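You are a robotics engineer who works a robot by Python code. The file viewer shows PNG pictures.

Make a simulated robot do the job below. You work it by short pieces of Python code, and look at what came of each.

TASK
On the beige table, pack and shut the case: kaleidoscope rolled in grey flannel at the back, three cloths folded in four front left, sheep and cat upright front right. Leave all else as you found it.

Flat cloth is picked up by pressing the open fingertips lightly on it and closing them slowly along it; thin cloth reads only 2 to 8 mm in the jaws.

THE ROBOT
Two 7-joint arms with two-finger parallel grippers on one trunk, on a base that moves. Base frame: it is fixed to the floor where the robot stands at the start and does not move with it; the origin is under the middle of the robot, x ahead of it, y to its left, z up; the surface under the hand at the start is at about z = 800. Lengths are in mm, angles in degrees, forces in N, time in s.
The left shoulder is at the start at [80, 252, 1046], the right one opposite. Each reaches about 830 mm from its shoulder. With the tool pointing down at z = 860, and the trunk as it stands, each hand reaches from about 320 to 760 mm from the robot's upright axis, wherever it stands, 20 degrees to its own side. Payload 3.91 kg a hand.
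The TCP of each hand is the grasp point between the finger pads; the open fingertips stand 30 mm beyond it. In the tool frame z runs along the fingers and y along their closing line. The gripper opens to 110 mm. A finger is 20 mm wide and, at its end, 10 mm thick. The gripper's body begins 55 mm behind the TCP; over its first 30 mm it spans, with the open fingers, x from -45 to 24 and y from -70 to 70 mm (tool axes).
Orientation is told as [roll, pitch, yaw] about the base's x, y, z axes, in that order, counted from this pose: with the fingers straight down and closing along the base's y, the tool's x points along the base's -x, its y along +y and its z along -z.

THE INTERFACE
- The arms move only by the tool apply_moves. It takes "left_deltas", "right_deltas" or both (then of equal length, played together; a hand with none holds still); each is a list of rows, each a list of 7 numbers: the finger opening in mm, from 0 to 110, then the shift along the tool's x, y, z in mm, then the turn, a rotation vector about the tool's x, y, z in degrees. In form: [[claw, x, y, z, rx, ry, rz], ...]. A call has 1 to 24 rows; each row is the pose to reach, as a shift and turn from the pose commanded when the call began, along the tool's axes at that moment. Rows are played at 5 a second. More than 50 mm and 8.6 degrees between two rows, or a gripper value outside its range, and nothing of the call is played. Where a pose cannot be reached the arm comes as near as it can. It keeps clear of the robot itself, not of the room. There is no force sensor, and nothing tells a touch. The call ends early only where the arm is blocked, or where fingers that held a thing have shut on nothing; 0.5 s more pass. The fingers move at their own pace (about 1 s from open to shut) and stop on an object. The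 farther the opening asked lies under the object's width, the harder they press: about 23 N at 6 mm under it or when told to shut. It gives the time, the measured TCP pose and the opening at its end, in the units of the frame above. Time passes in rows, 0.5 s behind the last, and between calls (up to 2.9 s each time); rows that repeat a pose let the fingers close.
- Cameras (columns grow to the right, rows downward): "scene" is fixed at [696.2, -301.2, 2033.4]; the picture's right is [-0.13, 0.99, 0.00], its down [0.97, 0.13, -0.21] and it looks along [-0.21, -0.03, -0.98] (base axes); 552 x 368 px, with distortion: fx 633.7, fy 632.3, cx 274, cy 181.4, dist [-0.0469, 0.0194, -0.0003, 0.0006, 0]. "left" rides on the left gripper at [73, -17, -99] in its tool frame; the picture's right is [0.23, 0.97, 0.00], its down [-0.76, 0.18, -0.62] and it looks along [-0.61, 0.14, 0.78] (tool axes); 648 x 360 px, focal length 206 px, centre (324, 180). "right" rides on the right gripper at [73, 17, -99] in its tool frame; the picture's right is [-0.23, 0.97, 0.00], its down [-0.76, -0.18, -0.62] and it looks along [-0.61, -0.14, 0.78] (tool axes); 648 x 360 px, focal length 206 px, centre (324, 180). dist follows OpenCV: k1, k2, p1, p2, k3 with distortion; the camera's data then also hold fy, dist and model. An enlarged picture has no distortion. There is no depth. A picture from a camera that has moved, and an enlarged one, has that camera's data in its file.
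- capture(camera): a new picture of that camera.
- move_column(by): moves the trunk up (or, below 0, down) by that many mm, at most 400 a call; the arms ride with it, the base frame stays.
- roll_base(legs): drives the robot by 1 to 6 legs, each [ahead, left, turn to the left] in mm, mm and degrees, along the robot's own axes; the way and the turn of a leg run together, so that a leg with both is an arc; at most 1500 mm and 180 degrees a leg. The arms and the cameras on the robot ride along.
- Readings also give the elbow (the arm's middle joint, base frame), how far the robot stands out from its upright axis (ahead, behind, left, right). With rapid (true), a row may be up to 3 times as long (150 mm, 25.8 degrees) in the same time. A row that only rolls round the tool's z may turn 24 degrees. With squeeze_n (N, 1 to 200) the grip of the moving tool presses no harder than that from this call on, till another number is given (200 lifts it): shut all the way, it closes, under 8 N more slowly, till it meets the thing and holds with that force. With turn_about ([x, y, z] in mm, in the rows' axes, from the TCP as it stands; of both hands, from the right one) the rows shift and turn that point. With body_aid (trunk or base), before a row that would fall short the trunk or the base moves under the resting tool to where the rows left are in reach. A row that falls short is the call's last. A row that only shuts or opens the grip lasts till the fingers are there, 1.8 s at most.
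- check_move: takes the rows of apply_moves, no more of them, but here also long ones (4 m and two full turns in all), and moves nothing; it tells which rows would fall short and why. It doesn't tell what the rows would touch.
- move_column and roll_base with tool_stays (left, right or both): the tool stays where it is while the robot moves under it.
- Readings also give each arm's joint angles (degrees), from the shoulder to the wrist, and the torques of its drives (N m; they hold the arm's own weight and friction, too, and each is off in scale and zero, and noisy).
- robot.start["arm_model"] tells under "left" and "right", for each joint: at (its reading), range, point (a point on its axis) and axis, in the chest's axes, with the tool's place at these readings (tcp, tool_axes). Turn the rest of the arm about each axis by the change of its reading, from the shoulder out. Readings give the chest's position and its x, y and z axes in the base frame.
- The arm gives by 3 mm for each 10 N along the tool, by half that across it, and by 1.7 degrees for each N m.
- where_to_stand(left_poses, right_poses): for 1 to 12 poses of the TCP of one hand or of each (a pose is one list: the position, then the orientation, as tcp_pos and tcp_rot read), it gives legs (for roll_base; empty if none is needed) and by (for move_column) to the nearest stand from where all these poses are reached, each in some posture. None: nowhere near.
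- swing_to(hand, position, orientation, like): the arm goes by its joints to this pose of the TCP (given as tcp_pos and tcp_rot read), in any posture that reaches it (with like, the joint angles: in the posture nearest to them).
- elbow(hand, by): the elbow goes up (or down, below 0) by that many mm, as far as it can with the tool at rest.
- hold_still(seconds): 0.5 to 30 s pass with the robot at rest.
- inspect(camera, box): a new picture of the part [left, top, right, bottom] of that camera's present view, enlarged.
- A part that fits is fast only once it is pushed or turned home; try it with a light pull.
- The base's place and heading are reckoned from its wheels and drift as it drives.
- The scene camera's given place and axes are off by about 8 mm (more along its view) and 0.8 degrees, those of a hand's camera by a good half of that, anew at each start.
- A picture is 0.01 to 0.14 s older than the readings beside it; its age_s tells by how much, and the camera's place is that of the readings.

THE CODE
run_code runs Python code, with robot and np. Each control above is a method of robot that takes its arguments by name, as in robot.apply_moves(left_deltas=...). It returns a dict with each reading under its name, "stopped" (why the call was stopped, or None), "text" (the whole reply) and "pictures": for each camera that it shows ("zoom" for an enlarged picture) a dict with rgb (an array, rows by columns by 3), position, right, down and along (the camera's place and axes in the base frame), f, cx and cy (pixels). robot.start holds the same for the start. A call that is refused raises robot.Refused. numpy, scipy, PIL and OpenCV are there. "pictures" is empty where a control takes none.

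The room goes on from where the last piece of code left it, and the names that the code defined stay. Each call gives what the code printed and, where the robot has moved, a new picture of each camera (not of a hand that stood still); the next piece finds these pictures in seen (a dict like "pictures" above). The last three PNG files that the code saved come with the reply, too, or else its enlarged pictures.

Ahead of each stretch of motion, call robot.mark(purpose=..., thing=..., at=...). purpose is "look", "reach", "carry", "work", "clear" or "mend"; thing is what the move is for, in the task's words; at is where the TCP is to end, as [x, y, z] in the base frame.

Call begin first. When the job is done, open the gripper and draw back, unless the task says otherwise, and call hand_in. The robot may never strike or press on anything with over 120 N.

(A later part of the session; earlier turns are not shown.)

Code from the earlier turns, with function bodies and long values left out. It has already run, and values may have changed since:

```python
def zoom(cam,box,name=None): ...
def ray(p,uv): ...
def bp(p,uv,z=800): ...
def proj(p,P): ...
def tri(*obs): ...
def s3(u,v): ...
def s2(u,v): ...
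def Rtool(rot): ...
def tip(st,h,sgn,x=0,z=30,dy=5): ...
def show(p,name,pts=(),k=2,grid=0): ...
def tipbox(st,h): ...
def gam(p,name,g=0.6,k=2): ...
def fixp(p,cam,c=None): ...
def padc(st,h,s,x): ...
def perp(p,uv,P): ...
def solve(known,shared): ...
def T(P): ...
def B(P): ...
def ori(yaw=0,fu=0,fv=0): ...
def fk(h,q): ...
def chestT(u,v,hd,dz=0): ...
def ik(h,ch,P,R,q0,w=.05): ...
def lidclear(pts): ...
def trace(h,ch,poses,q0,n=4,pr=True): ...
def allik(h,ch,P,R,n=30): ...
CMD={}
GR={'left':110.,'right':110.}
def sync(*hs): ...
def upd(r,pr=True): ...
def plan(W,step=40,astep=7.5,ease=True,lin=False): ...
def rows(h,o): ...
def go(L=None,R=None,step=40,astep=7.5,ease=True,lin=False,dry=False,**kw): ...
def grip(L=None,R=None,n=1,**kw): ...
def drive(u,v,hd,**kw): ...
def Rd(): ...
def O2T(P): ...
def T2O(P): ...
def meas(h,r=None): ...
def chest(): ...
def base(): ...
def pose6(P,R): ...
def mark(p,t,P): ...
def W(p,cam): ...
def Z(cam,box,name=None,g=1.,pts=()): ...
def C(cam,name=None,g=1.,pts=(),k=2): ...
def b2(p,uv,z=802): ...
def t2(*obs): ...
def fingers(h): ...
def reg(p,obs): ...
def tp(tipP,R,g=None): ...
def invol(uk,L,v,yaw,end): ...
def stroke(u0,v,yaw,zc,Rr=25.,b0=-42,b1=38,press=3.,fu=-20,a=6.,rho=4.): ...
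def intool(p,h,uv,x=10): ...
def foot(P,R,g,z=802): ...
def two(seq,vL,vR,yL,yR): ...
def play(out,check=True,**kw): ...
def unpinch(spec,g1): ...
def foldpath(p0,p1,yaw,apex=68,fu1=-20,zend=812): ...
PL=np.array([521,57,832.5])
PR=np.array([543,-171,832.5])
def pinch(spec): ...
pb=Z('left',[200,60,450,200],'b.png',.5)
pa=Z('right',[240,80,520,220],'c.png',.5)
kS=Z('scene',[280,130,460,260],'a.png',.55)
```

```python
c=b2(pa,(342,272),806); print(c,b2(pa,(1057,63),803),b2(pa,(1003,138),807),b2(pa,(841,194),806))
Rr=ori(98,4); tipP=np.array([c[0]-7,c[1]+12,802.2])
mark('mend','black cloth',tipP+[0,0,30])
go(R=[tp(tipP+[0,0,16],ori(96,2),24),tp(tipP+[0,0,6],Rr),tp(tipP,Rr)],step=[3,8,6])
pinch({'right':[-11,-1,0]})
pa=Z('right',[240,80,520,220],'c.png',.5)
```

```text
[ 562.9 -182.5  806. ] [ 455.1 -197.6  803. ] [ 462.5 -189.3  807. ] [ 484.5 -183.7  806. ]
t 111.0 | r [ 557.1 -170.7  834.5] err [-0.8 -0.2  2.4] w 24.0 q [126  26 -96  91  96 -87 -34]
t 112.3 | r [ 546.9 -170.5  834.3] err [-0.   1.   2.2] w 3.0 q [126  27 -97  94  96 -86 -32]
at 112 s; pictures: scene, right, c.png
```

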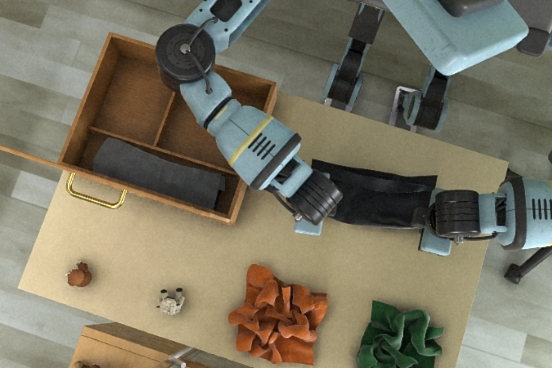

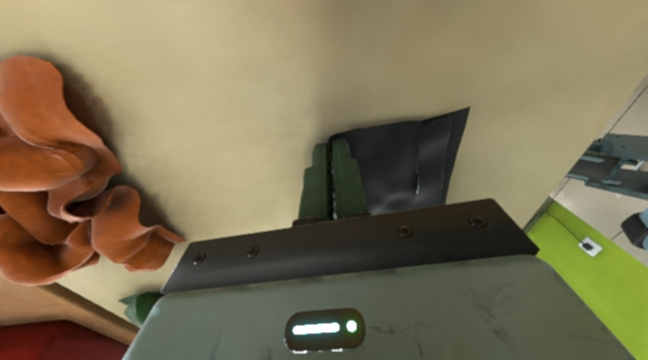

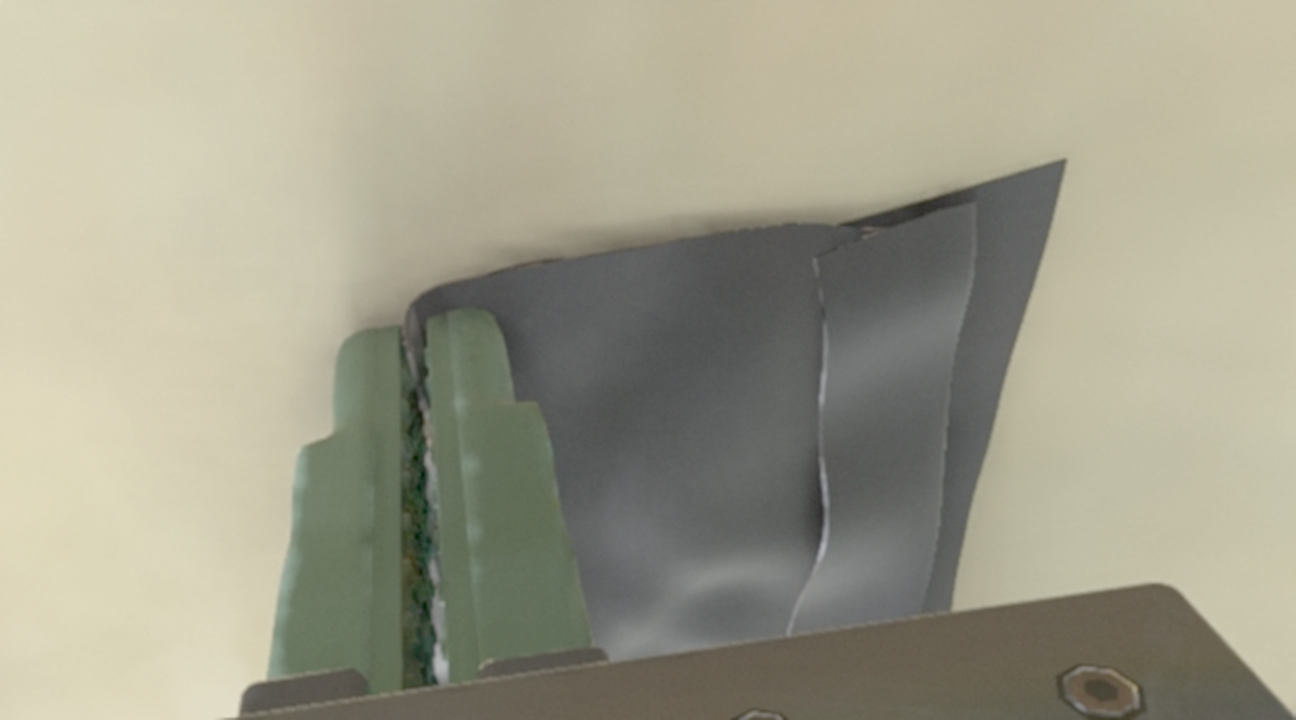

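```python
mark('mend','black cloth',[470,-174,975])
go(L=[tp([505,57,860],ori(-88)),tp([470,57,945],ori(-90))],R=[tp([525,-172,855],ori(94,2)),tp([470,-174,945],ori(90))],step=26)
kS=Z('scene',[280,110,480,250],'a.png',.55)
pb=Z('left',[180,20,500,200],'b.png',.5);pa=Z('right',[160,20,480,200],'c.png',.5)
```

```text
t 114.4 | l [469.6  57.4 975.3] err [-0.4  0.4  0.3] w 2.4 q [140  34 -87 111 107 -96 -11] | r [ 469.8 -174.   974.7] err [-0.2  0.  -0.3] w 2.4 q [141  33 -89 110 108 -95 -11]
at 115 s; pictures: scene, right, left, a.png, b.png, c.png
```

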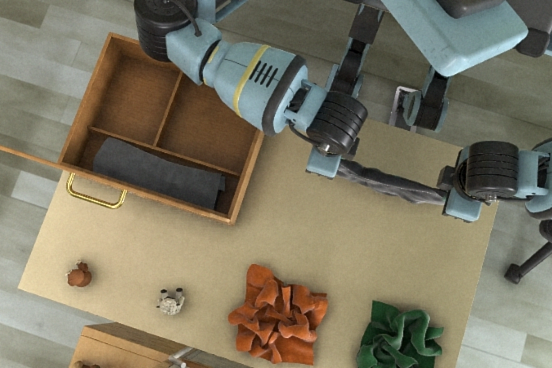

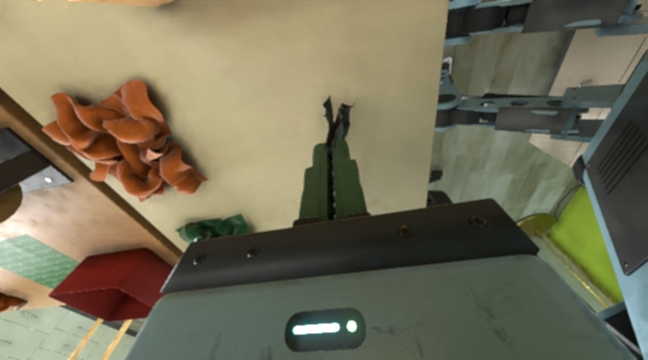

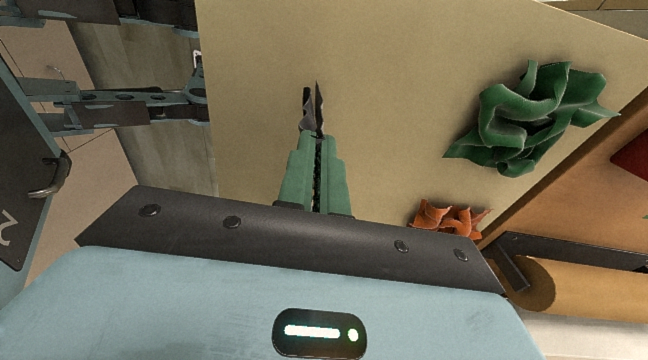

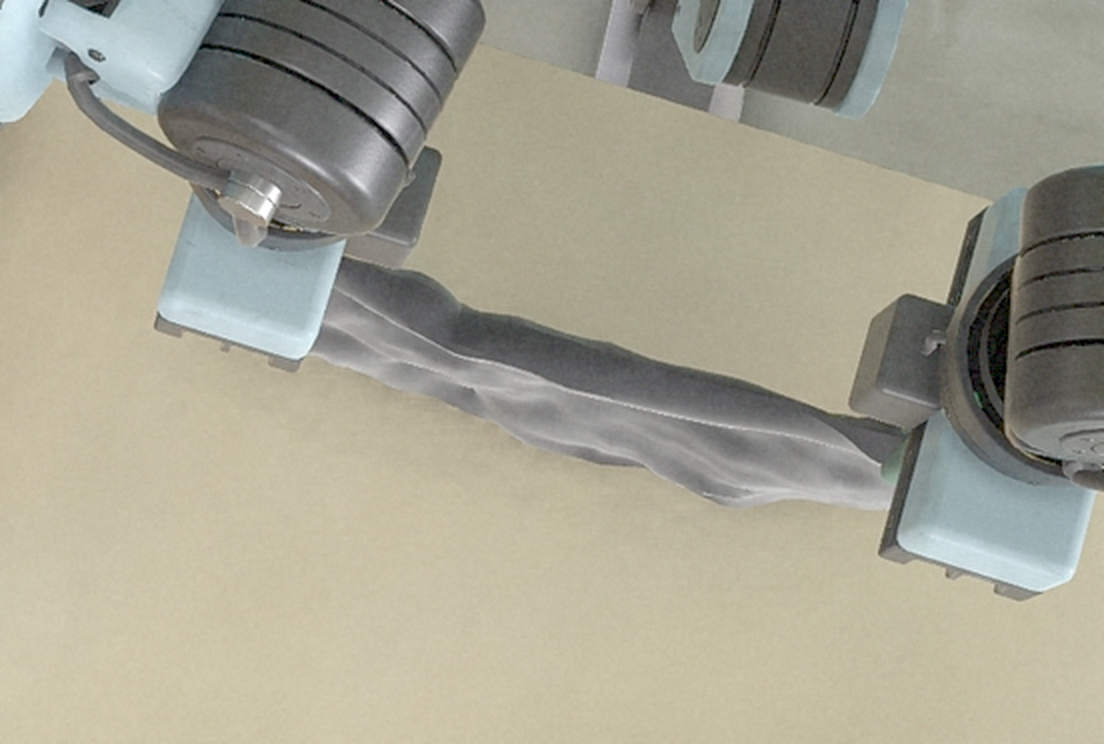

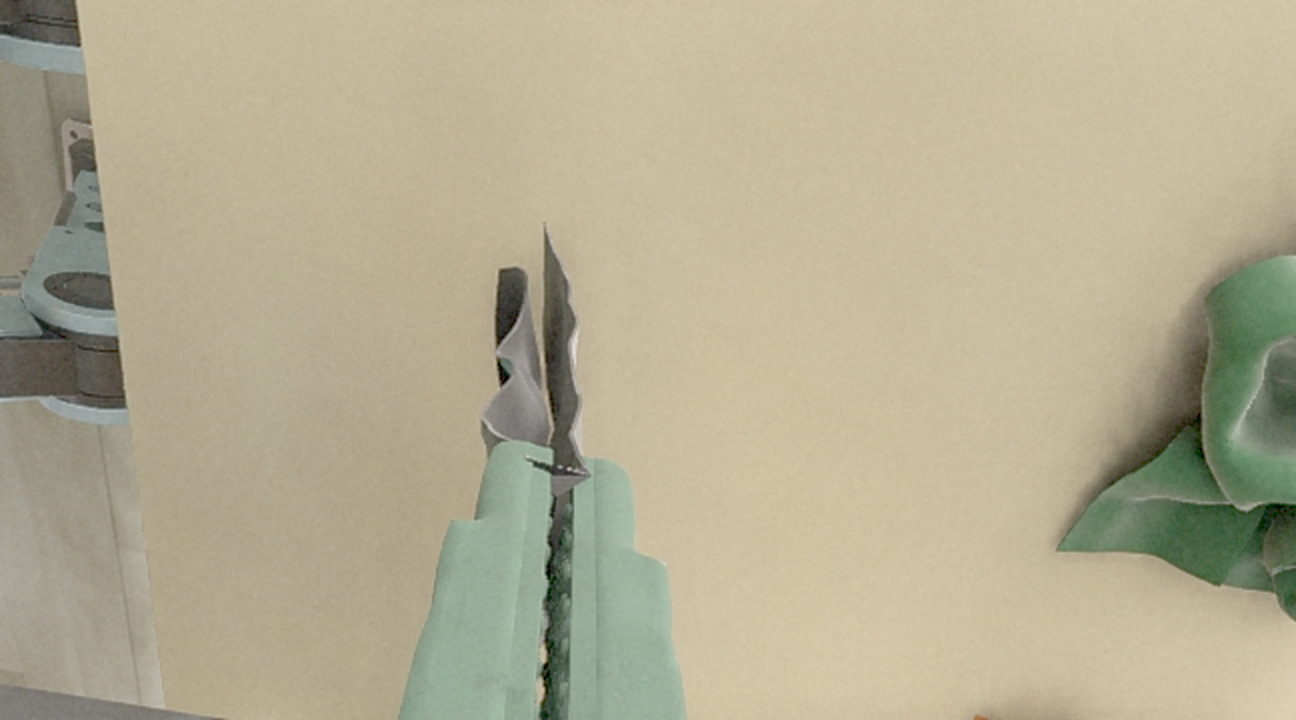

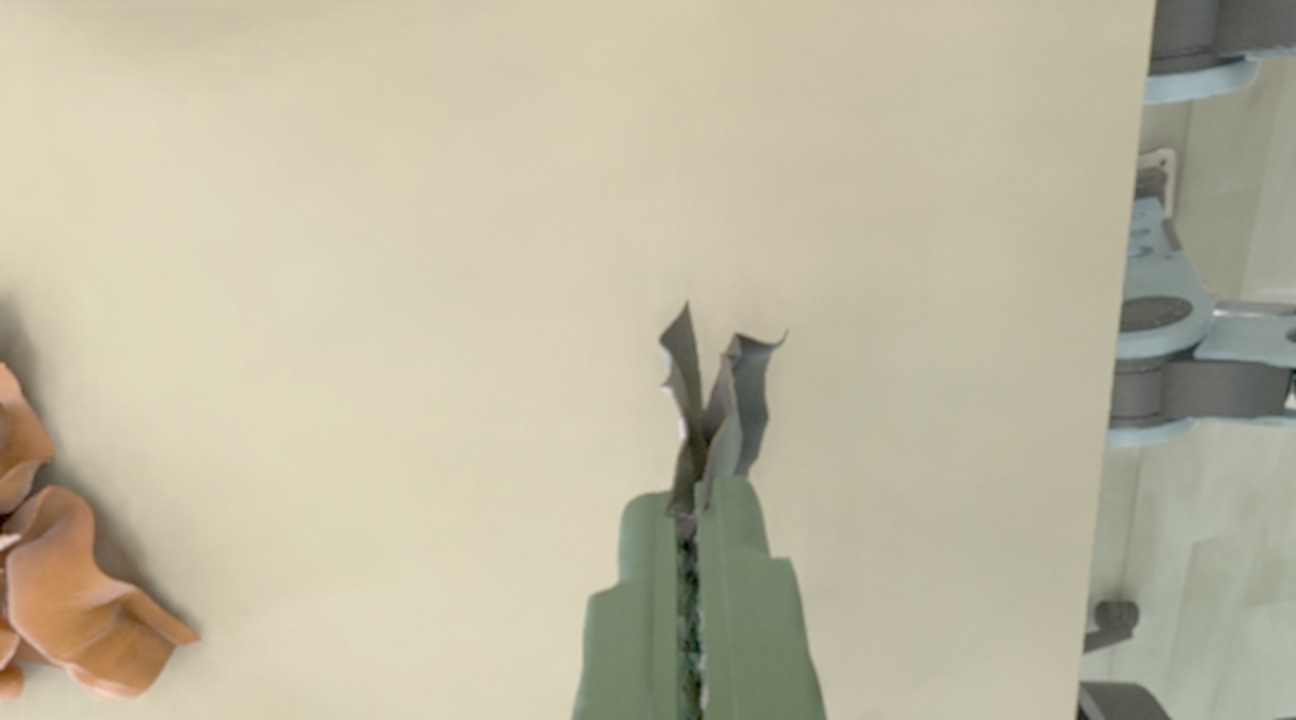

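```python
seq=[(450,925,0),(458,905,0),(510,856,3),(568,809,8)]
pl,pr_=two(seq,57,-174,-90,90)
mark('mend','black cloth',pr_[-1][0])
go(L=pl,R=pr_,step=18)
mark('clear','black cloth',[560,-174,885])
grip(L=24,R=24)
go(L=[tp([577,58,822],ori(-90,6)),tp([570,62,860],ori(-95))],R=[tp([577,-175,822],ori(90,6)),tp([545,-180,860],ori(85))],step=18)
kS=Z('scene',[280,130,480,280],'a.png',.55)
pb=Z('left',[100,40,420,220],'b.png',.5);pa=Z('right',[240,40,560,220],'c.png',.5)
```

```text
t 118.4 | l [571.8  57.8 838.3] err [-0.4  0.8 -0.4] w 2.4 q [125  25 -95  84  98 -90 -31] | r [ 571.5 -173.6  838. ] err [-0.7  0.4 -0.7] w 2.4 q [126  24 -97  83 100 -89 -31]
t 119.0 | l [571.7  57.8 838.3] err [-0.5  0.8 -0.4] w 24.3 q [125  25 -95  84  98 -90 -31] | r [ 571.4 -173.6  838. ] err [-0.8  0.4 -0.7] w 24.3 q [126  24 -97  84 100 -89 -31]
t 120.5 | l [570.1  62.1 889.8] err [ 0.1  0.1 -0.2] w 24.3 q [131  28 -93  92  97 -90 -32] | r [ 544.7 -180.2  889. ] err [-0.3 -0.2 -1. ] w 24.3 q [133  30 -96  98  98 -88 -17]
at 120 s; pictures: scene, right, left, a.png, b.png, c.png
```

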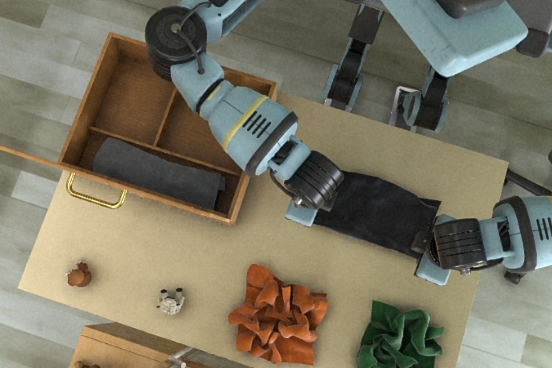

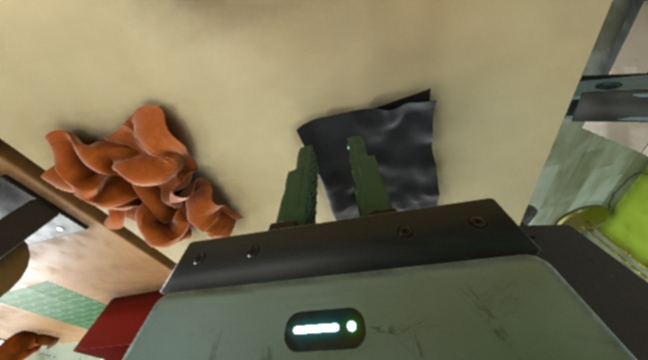

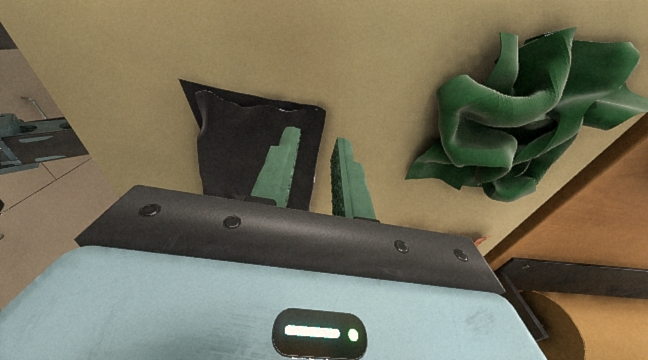

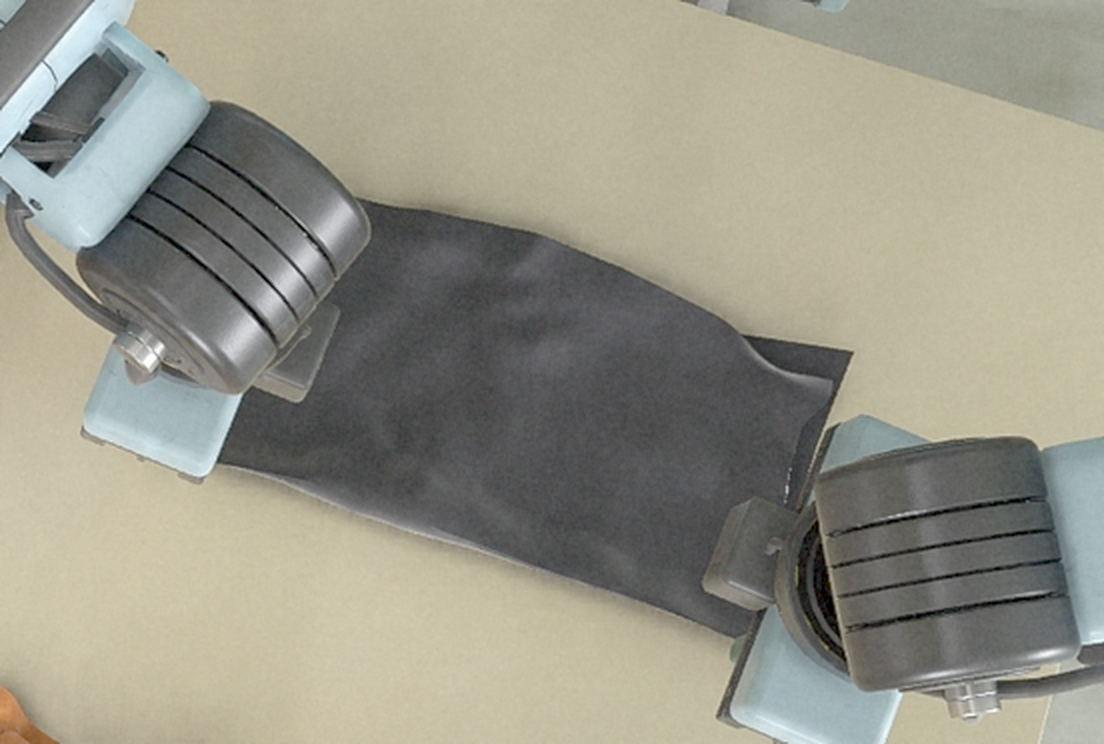

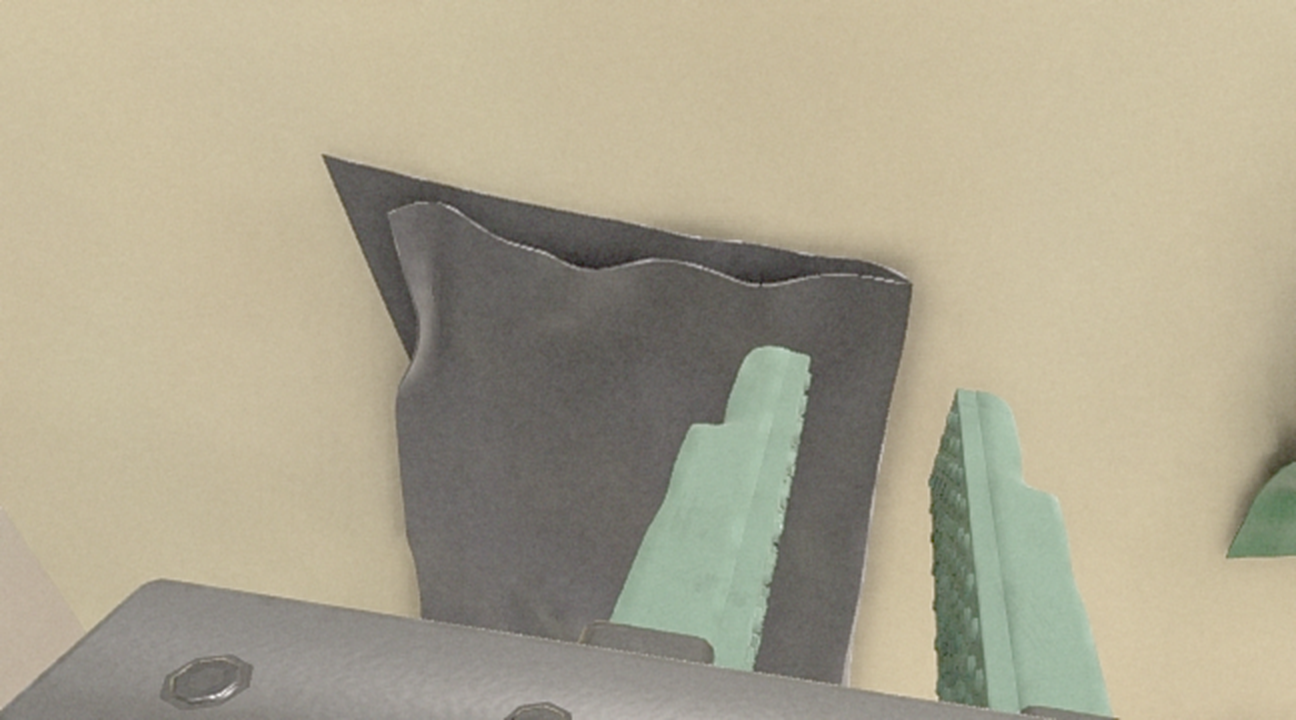

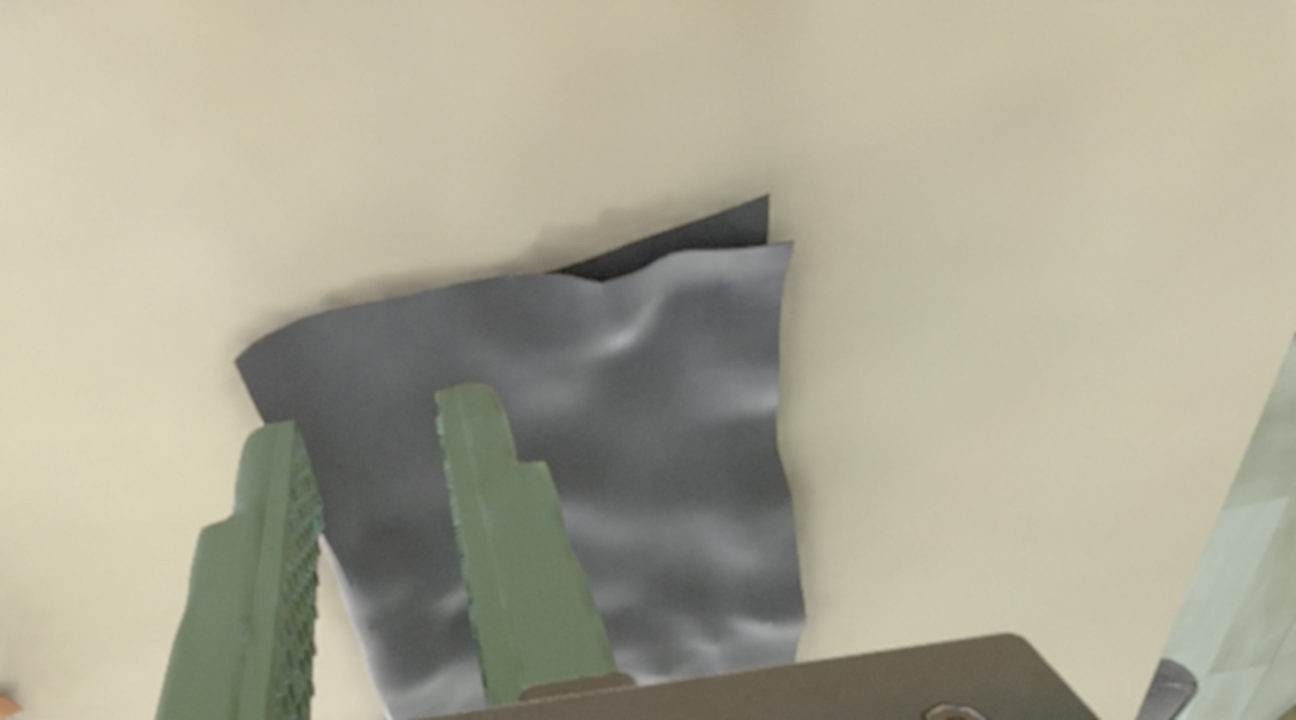

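```python
print('R end',[b2(pa,uv,804) for uv in [(236,360),(769,194),(793,242),(560,271)]])
print('L end',[b2(pb,uv,804) for uv in [(911,284),(322,154),(389,212),(600,268)]])
print('near',[b2(kS,uv,804) for uv in [(440,212),(540,235),(640,275)]],'crease',[b2(kS,uv,806) for uv in [(350,513),(450,542),(550,572)]])
for lean in (10,15,20):
    W_={'left':[([585,30,900],ori(-150,lean/2)),tp([564,-60,803],ori(-180,lean))],'right':[([470,-130,900],ori(30,-lean/2)),tp([458,-60,803],ori(0,-lean))]}
    print(lean); go(L=W_['left'],R=W_['right'],dry=True)
```

```text
R end [array([ 576.5, -182.1,  804. ]), array([ 453.8, -182.8,  804. ]), array([ 448.7, -170.7,  804. ]), array([ 498.7, -179.9,  804. ])]
L end [array([576.2,  67.1, 804. ]), array([451. ,  76.7, 804. ]), array([462.1,  66.7, 804. ]), array([506.5,  60.8, 804. ])]
near [array([446.1, -97.9, 804. ]), array([442.7, -57. , 804. ]), array([445.9, -14.3, 804. ])] crease [array([574. , -96.9, 806. ]), array([572.7, -56.1, 806. ]), array([571.8, -15.4, 806. ])]
10
13 rows; every row is in reach
15
13 rows; every row is in reach
20
13 rows; every row is in reach
at 120 s; pictures: scene
```

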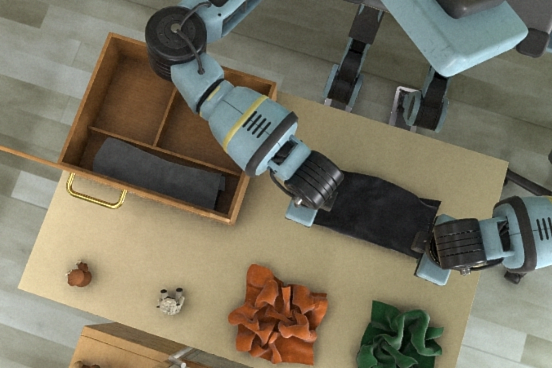

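```python
RL=ori(-180,9); RR=ori(0,-9)
mark('reach','black cloth',[467,-56,833])
go(L=[([590,25,885],ori(-140,5)),tp([566,-56,828],RL,24)],R=[([475,-140,885],ori(40,-5)),tp([468,-56,828],RR,24)],step=30,astep=8)
r=drive(30,-75,-10,tool_stays='both')
pb=C('left','b.png',.5);pa=C('right','c.png',.5)
kS=Z('scene',[280,130,480,280],'a.png',.55,pts=fingers('left')+fingers('right'))
```

```text
t 123.3 | l [570.6 -55.4 857.4] err [-0.1  0.6 -0.2] w 24.3 q [ 124    8  -90   70   99  -94 -117] | r [462.4 -55.7 856.9] err [-0.9  0.3 -0.7] w 24.3 q [133  13 -99 109  88 -81  96]
t 125.6 stopped None
  left [570.7 -55.5 857.5] err [0. 0. 0.] w 24.3 q [ 124.   27.  -90.   90.   99.  -93. -107.] elb [ 479.  229. 1043.]
  right [463.3 -55.8 858. ] err [0. 0. 0.] w 24.3 q [132.  -1. -97.  98.  89. -81.  90.] elb [ 393. -358. 1088.]
base [ 29.9 -69.6 -10.4]
at 126 s; pictures: scene, right, left, b.png, c.png, a.png
```

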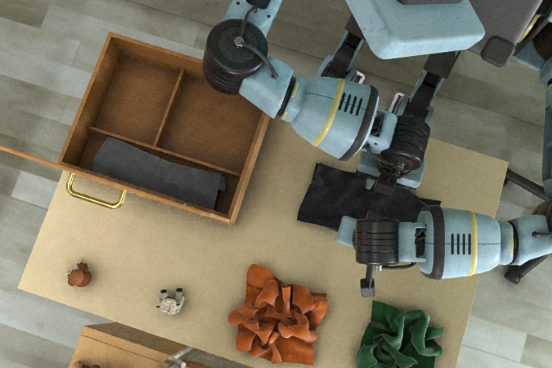

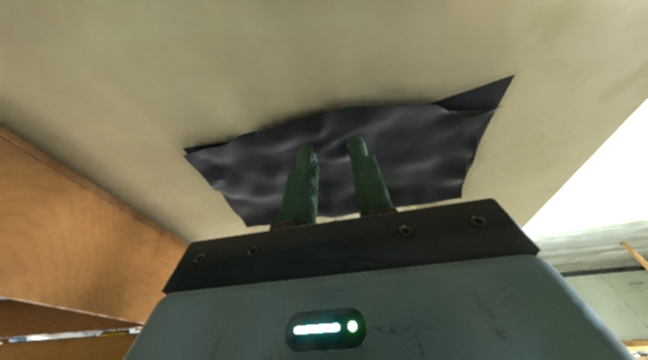

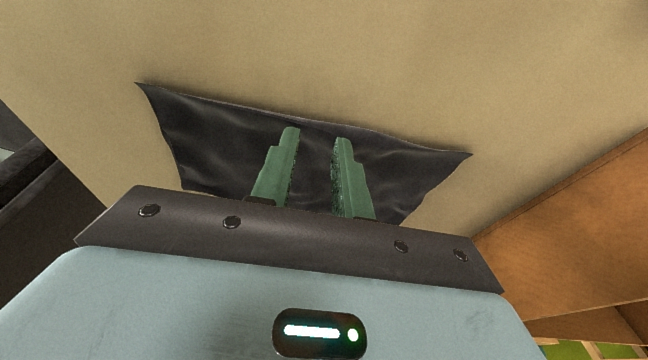

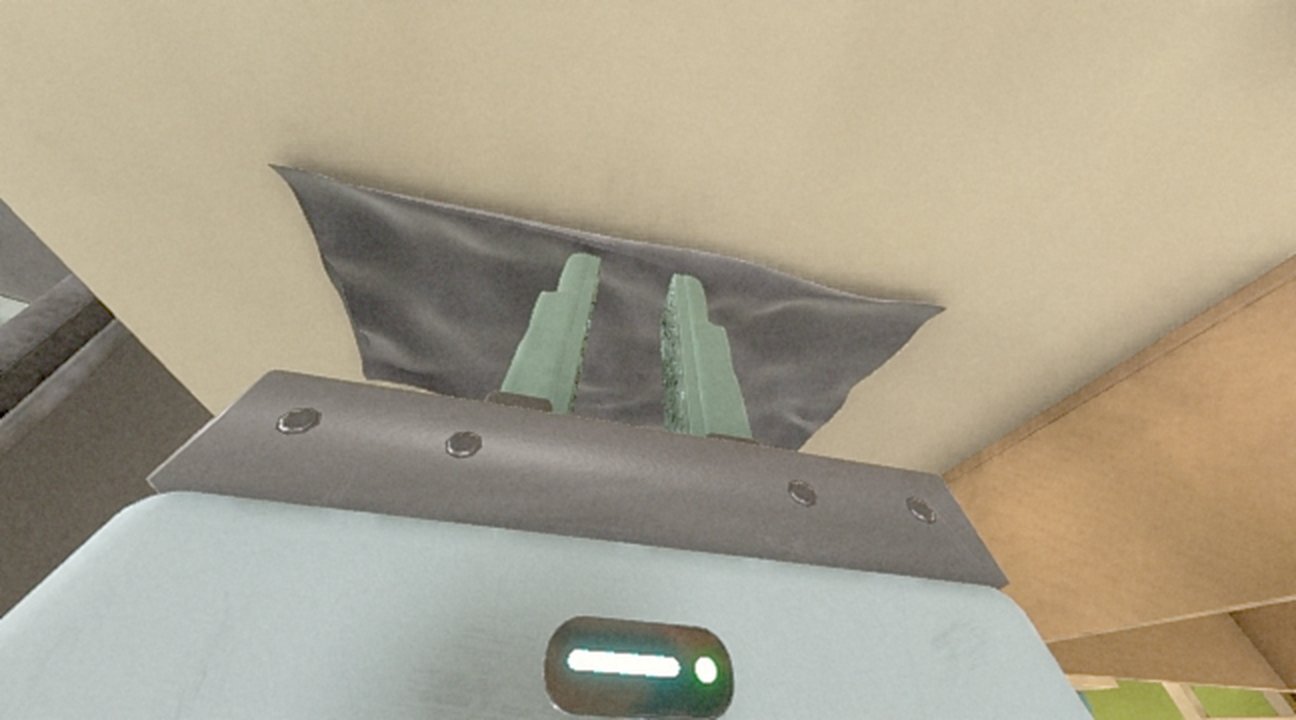

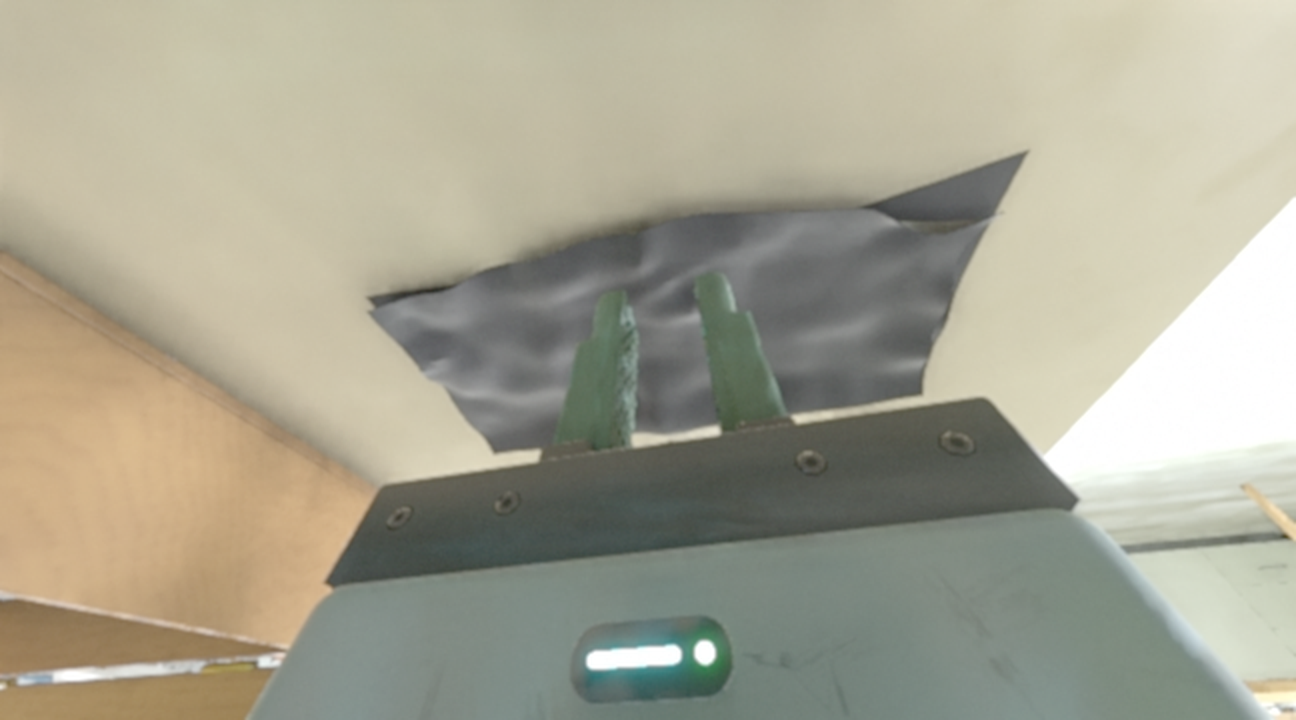

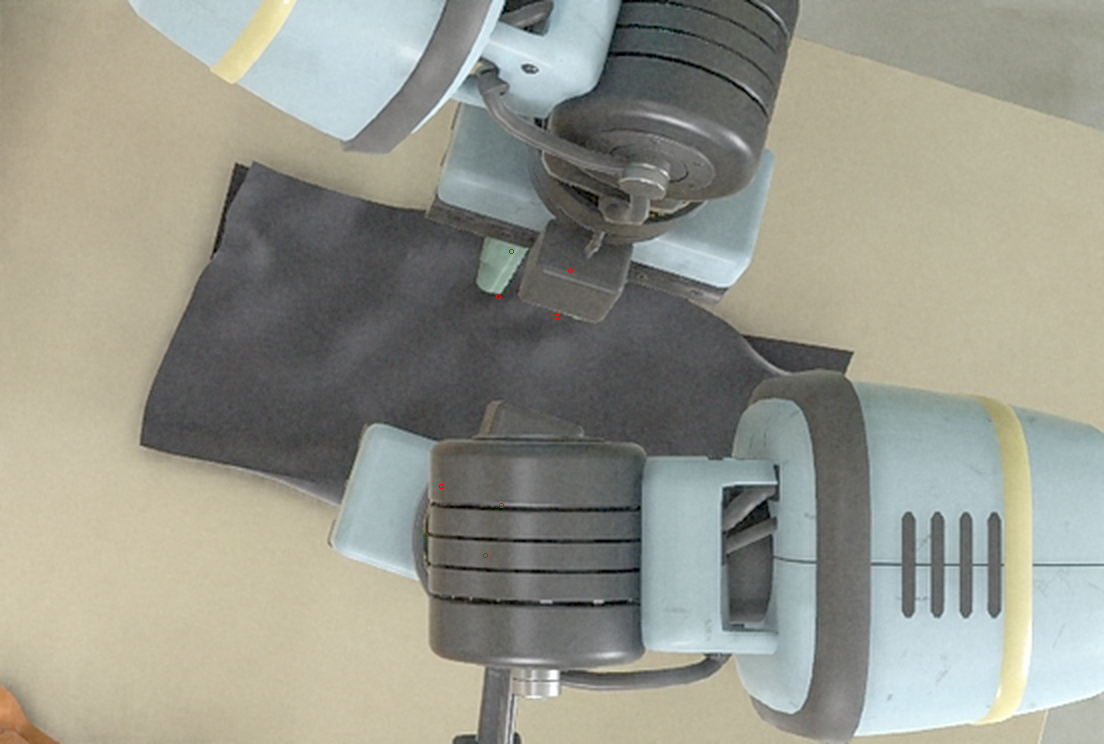

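```python
print('L cam',[b2(pb,uv,805) for uv in [(270,164),(945,308),(640,240)]])
print('R cam',[b2(pa,uv,804) for uv in [(368,297),(371,313),(1029,151),(1002,212),(680,217),(495,451),(923,394)]])
tL=np.array([562,-56.5,804.]); tR=np.array([471,-55.5,804.])
go(L=[tp(tL+[0,0,7],RL),tp(tL,RL)],R=[tp(tR+[0,0,7],RR),tp(tR,RR)],step=[12,6])
mark('work','black cloth',CMD['right'][0])
pinch({'left':[0,0,0],'right':[0,0,0]})
pb=Z('left',[200,60,450,200],'b.png',.5);pa=Z('right',[200,60,450,200],'c.png',.5)
```

```text
L cam [array([571.4,  72.9, 805. ]), array([ 572. , -187.7,  805. ]), array([572.9, -56.3, 805. ])]
R cam [array([ 451.9, -179.2,  804. ]), array([ 459.8, -184. ,  804. ]), array([452.1,  73.7, 804. ]), array([474.4,  73.5, 804. ]), array([447.6, -44.9, 804. ]), array([ 578.5, -187.9,  804. ]), array([587.9,  73. , 804. ])]
t 126.7 | l [566.5 -56.7 834.5] err [-0.2 -0.2  0.9] w 24.3 q [ 122   27  -90   90   97  -91 -106] | r [466.1 -55.9 836.1] err [-0.2 -0.4  2.5] w 24.3 q [130  -1 -99  98  86 -80  90]
t 133.5 | l [566.  -56.3 834.5] err [-0.6  0.2  0.9] w 1.9 q [ 122   27  -90   90   97  -92 -106] | r [466.5 -55.2 836.2] err [0.2 0.3 2.6] w 2.2 q [130  -1 -99  98  86 -80  89]
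at 134 s; pictures: scene, right, left, b.png, c.png
```

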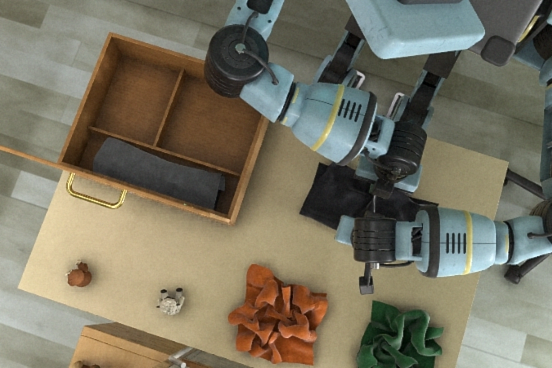

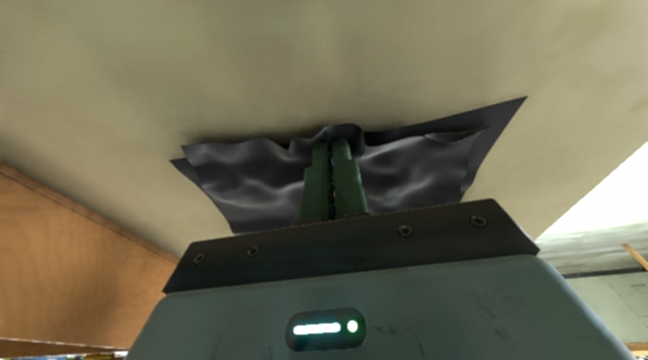

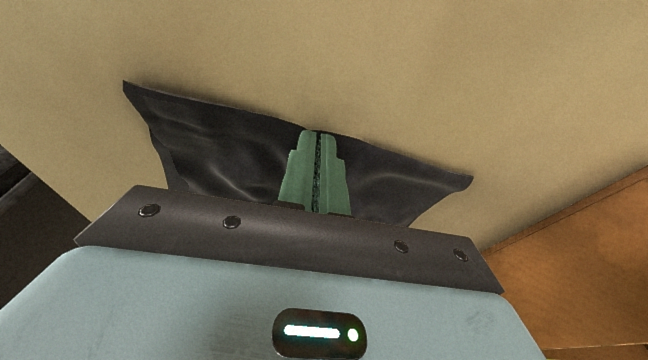

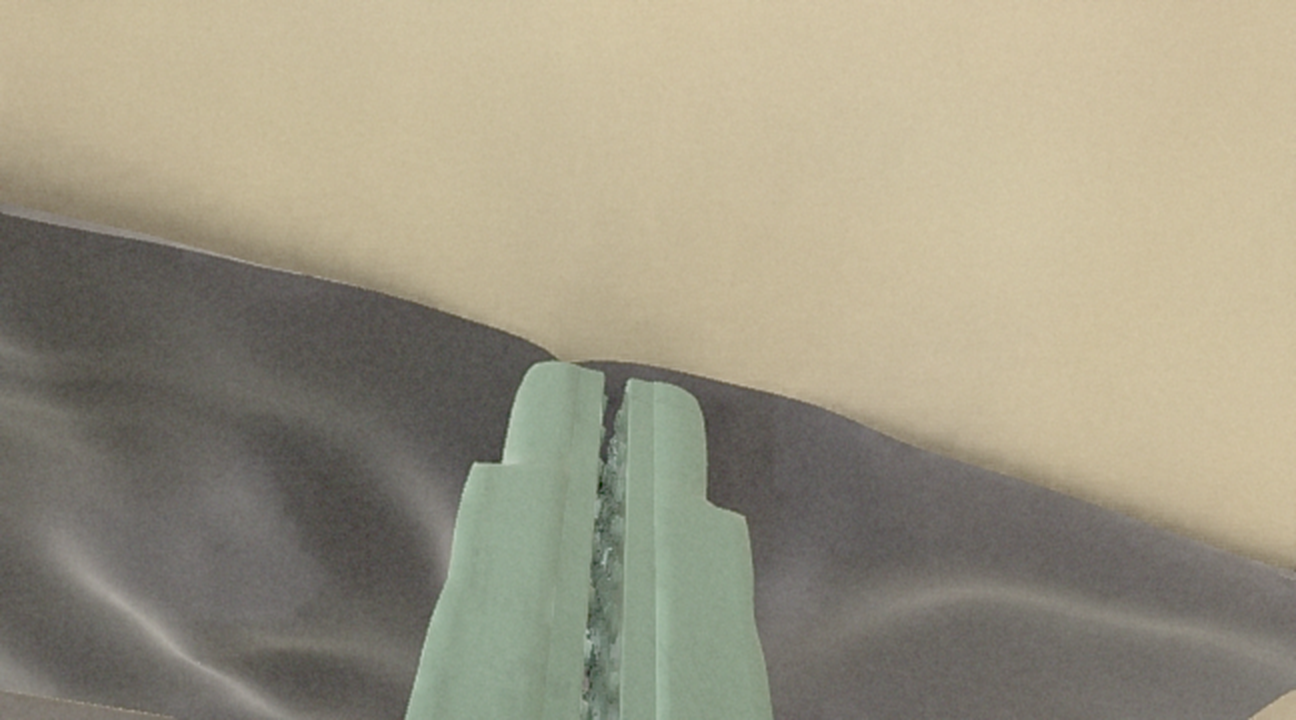

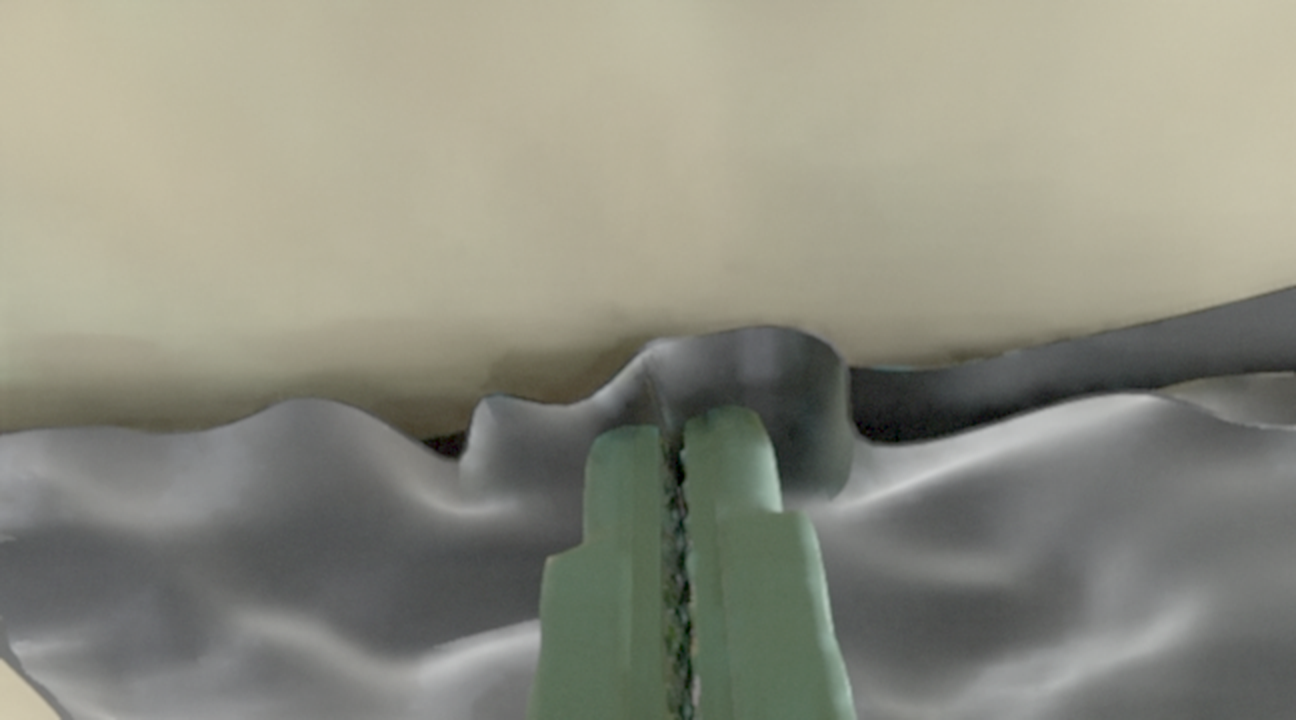

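```python
pa=C('right','c.png',.5);pb=C('left','b.png',.5)
print('bottom',b2(pa,(362,292),804),b2(pa,(1054,192),804),'top',b2(pa,(339,320),804),b2(pa,(980,254),808))
print('crease ends',b2(pb,(246,160),805),b2(pb,(947,352),805))
pa2=Z('right',[290,105,400,165],'a.png',.4)
```

```text
bottom [ 440.1 -157.9  804. ] [458.4  69.8 804. ] top [ 449.1 -175.1  804. ] [473.9  51.6 808. ]
crease ends [579.   59.3 805. ] [ 563.9 -181.3  805. ]
at 134 s; pictures: c.png, b.png, a.png
```

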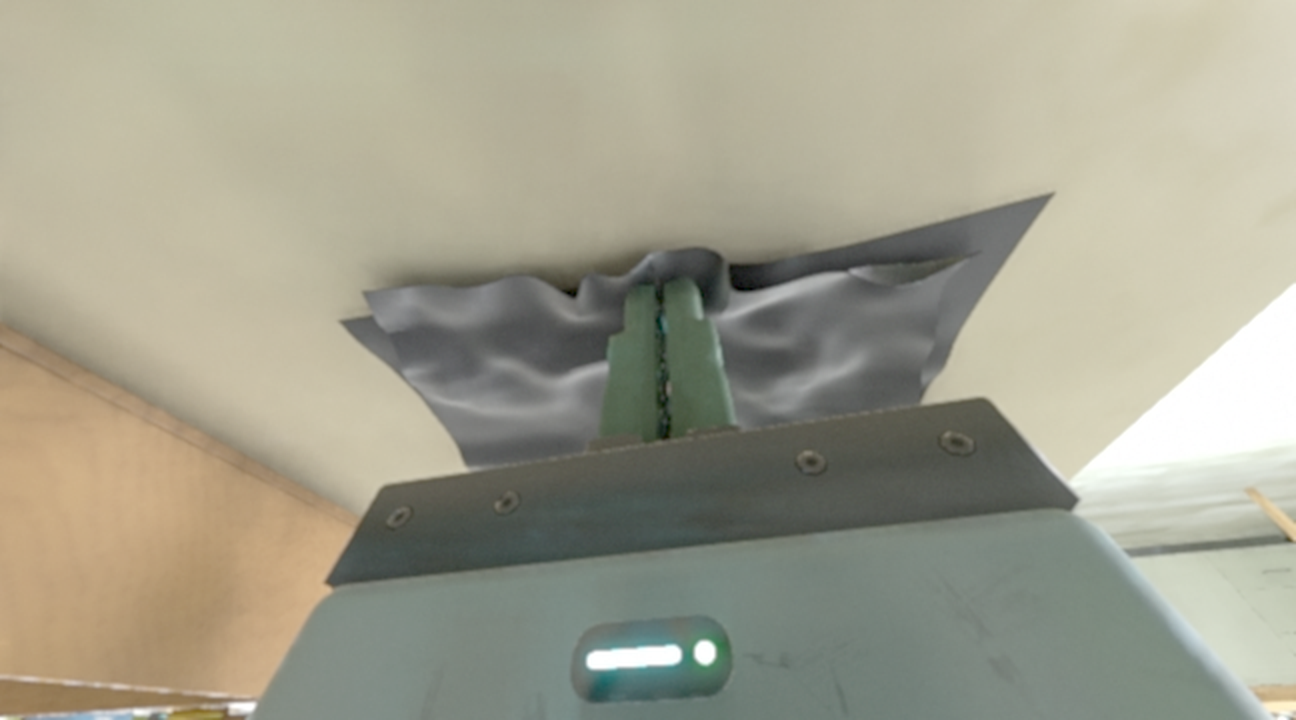

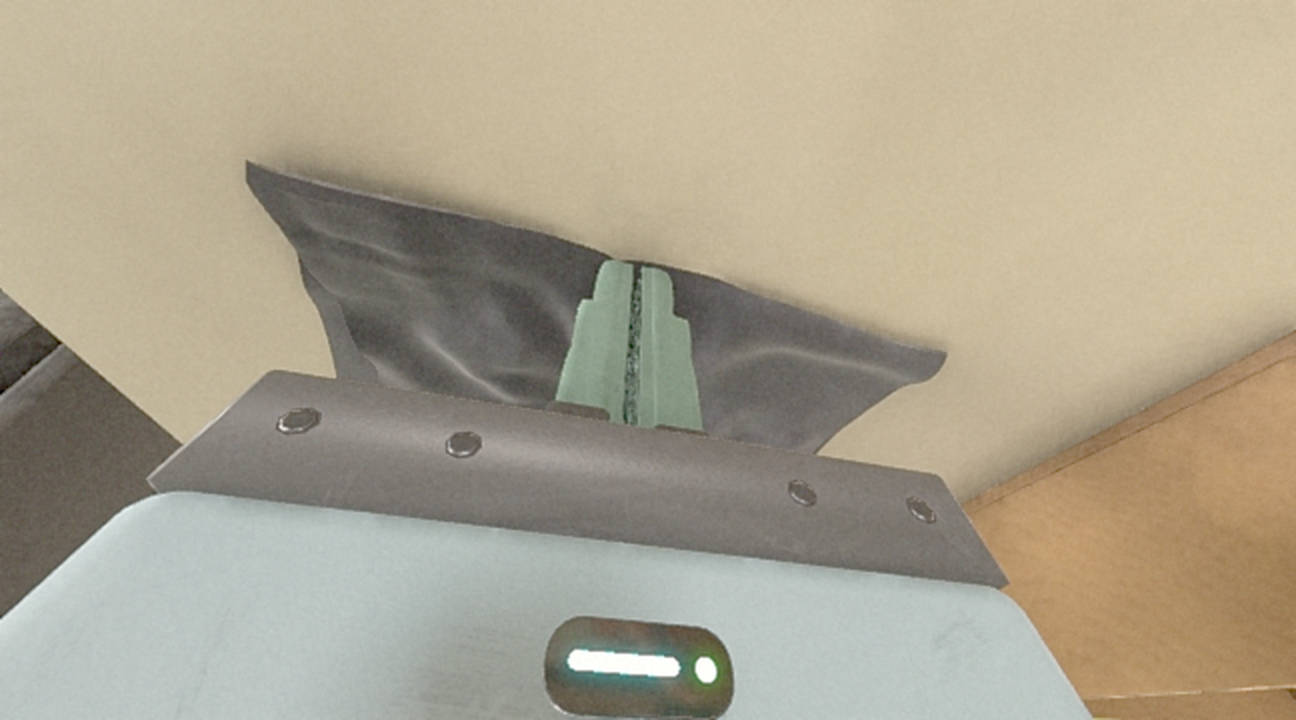

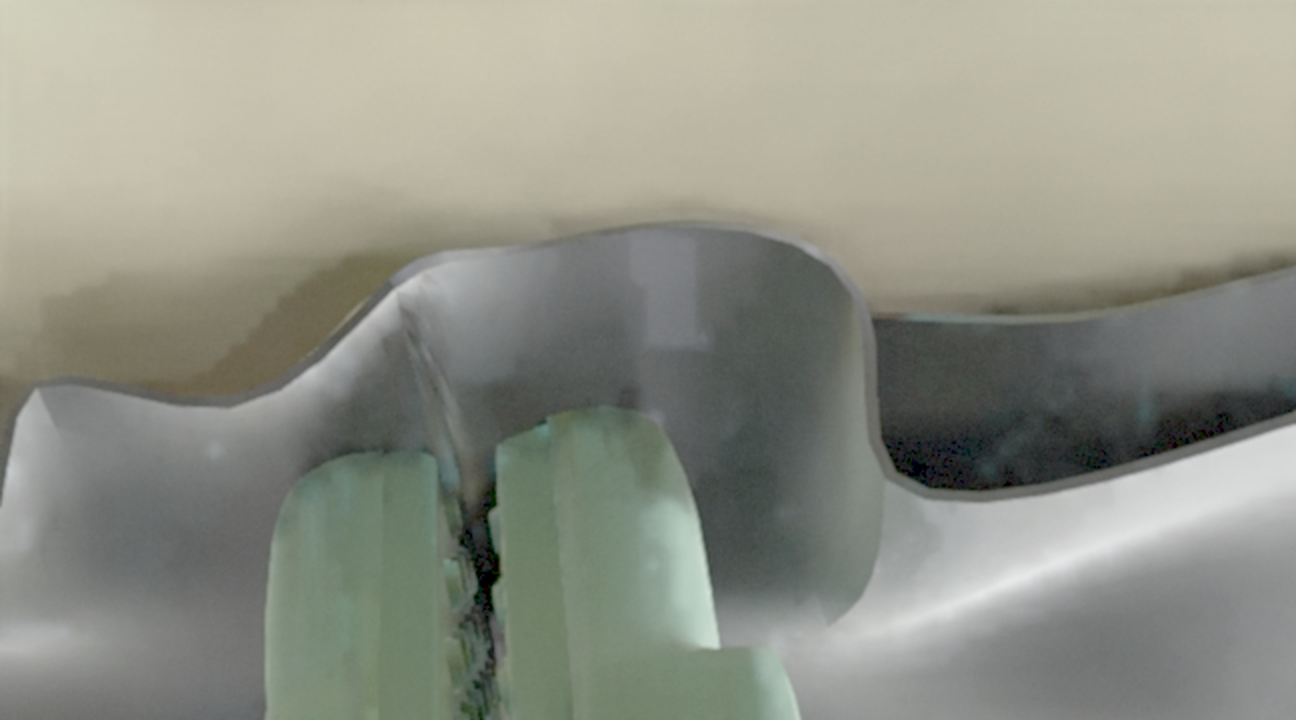

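```python
mark('mend','black cloth',[452,-46,832])
unpinch({'right':[0,0,0]},24)
Rs=ori(90,-4)
go(R=[tp([468,-54,822],ori(5,-9),28),tp([456,-48,828],ori(50,-7),32),tp([452,-46,826],Rs,34)],step=20,astep=8)
pa=Z('right',[180,40,500,220],'c.png',.45)
```

```text
t 134.9 | r [466.7 -55.7 836.3] err [ 0.4 -0.2  2.7] w 23.5 q [130  -1 -99  98  86 -80  90]
t 137.9 | r [449.7 -46.4 856.3] err [-0.2 -0.4  0.4] w 34.6 q [131  -2 -96  96  93 -83  -2]
at 138 s; pictures: scene, right, c.png
```

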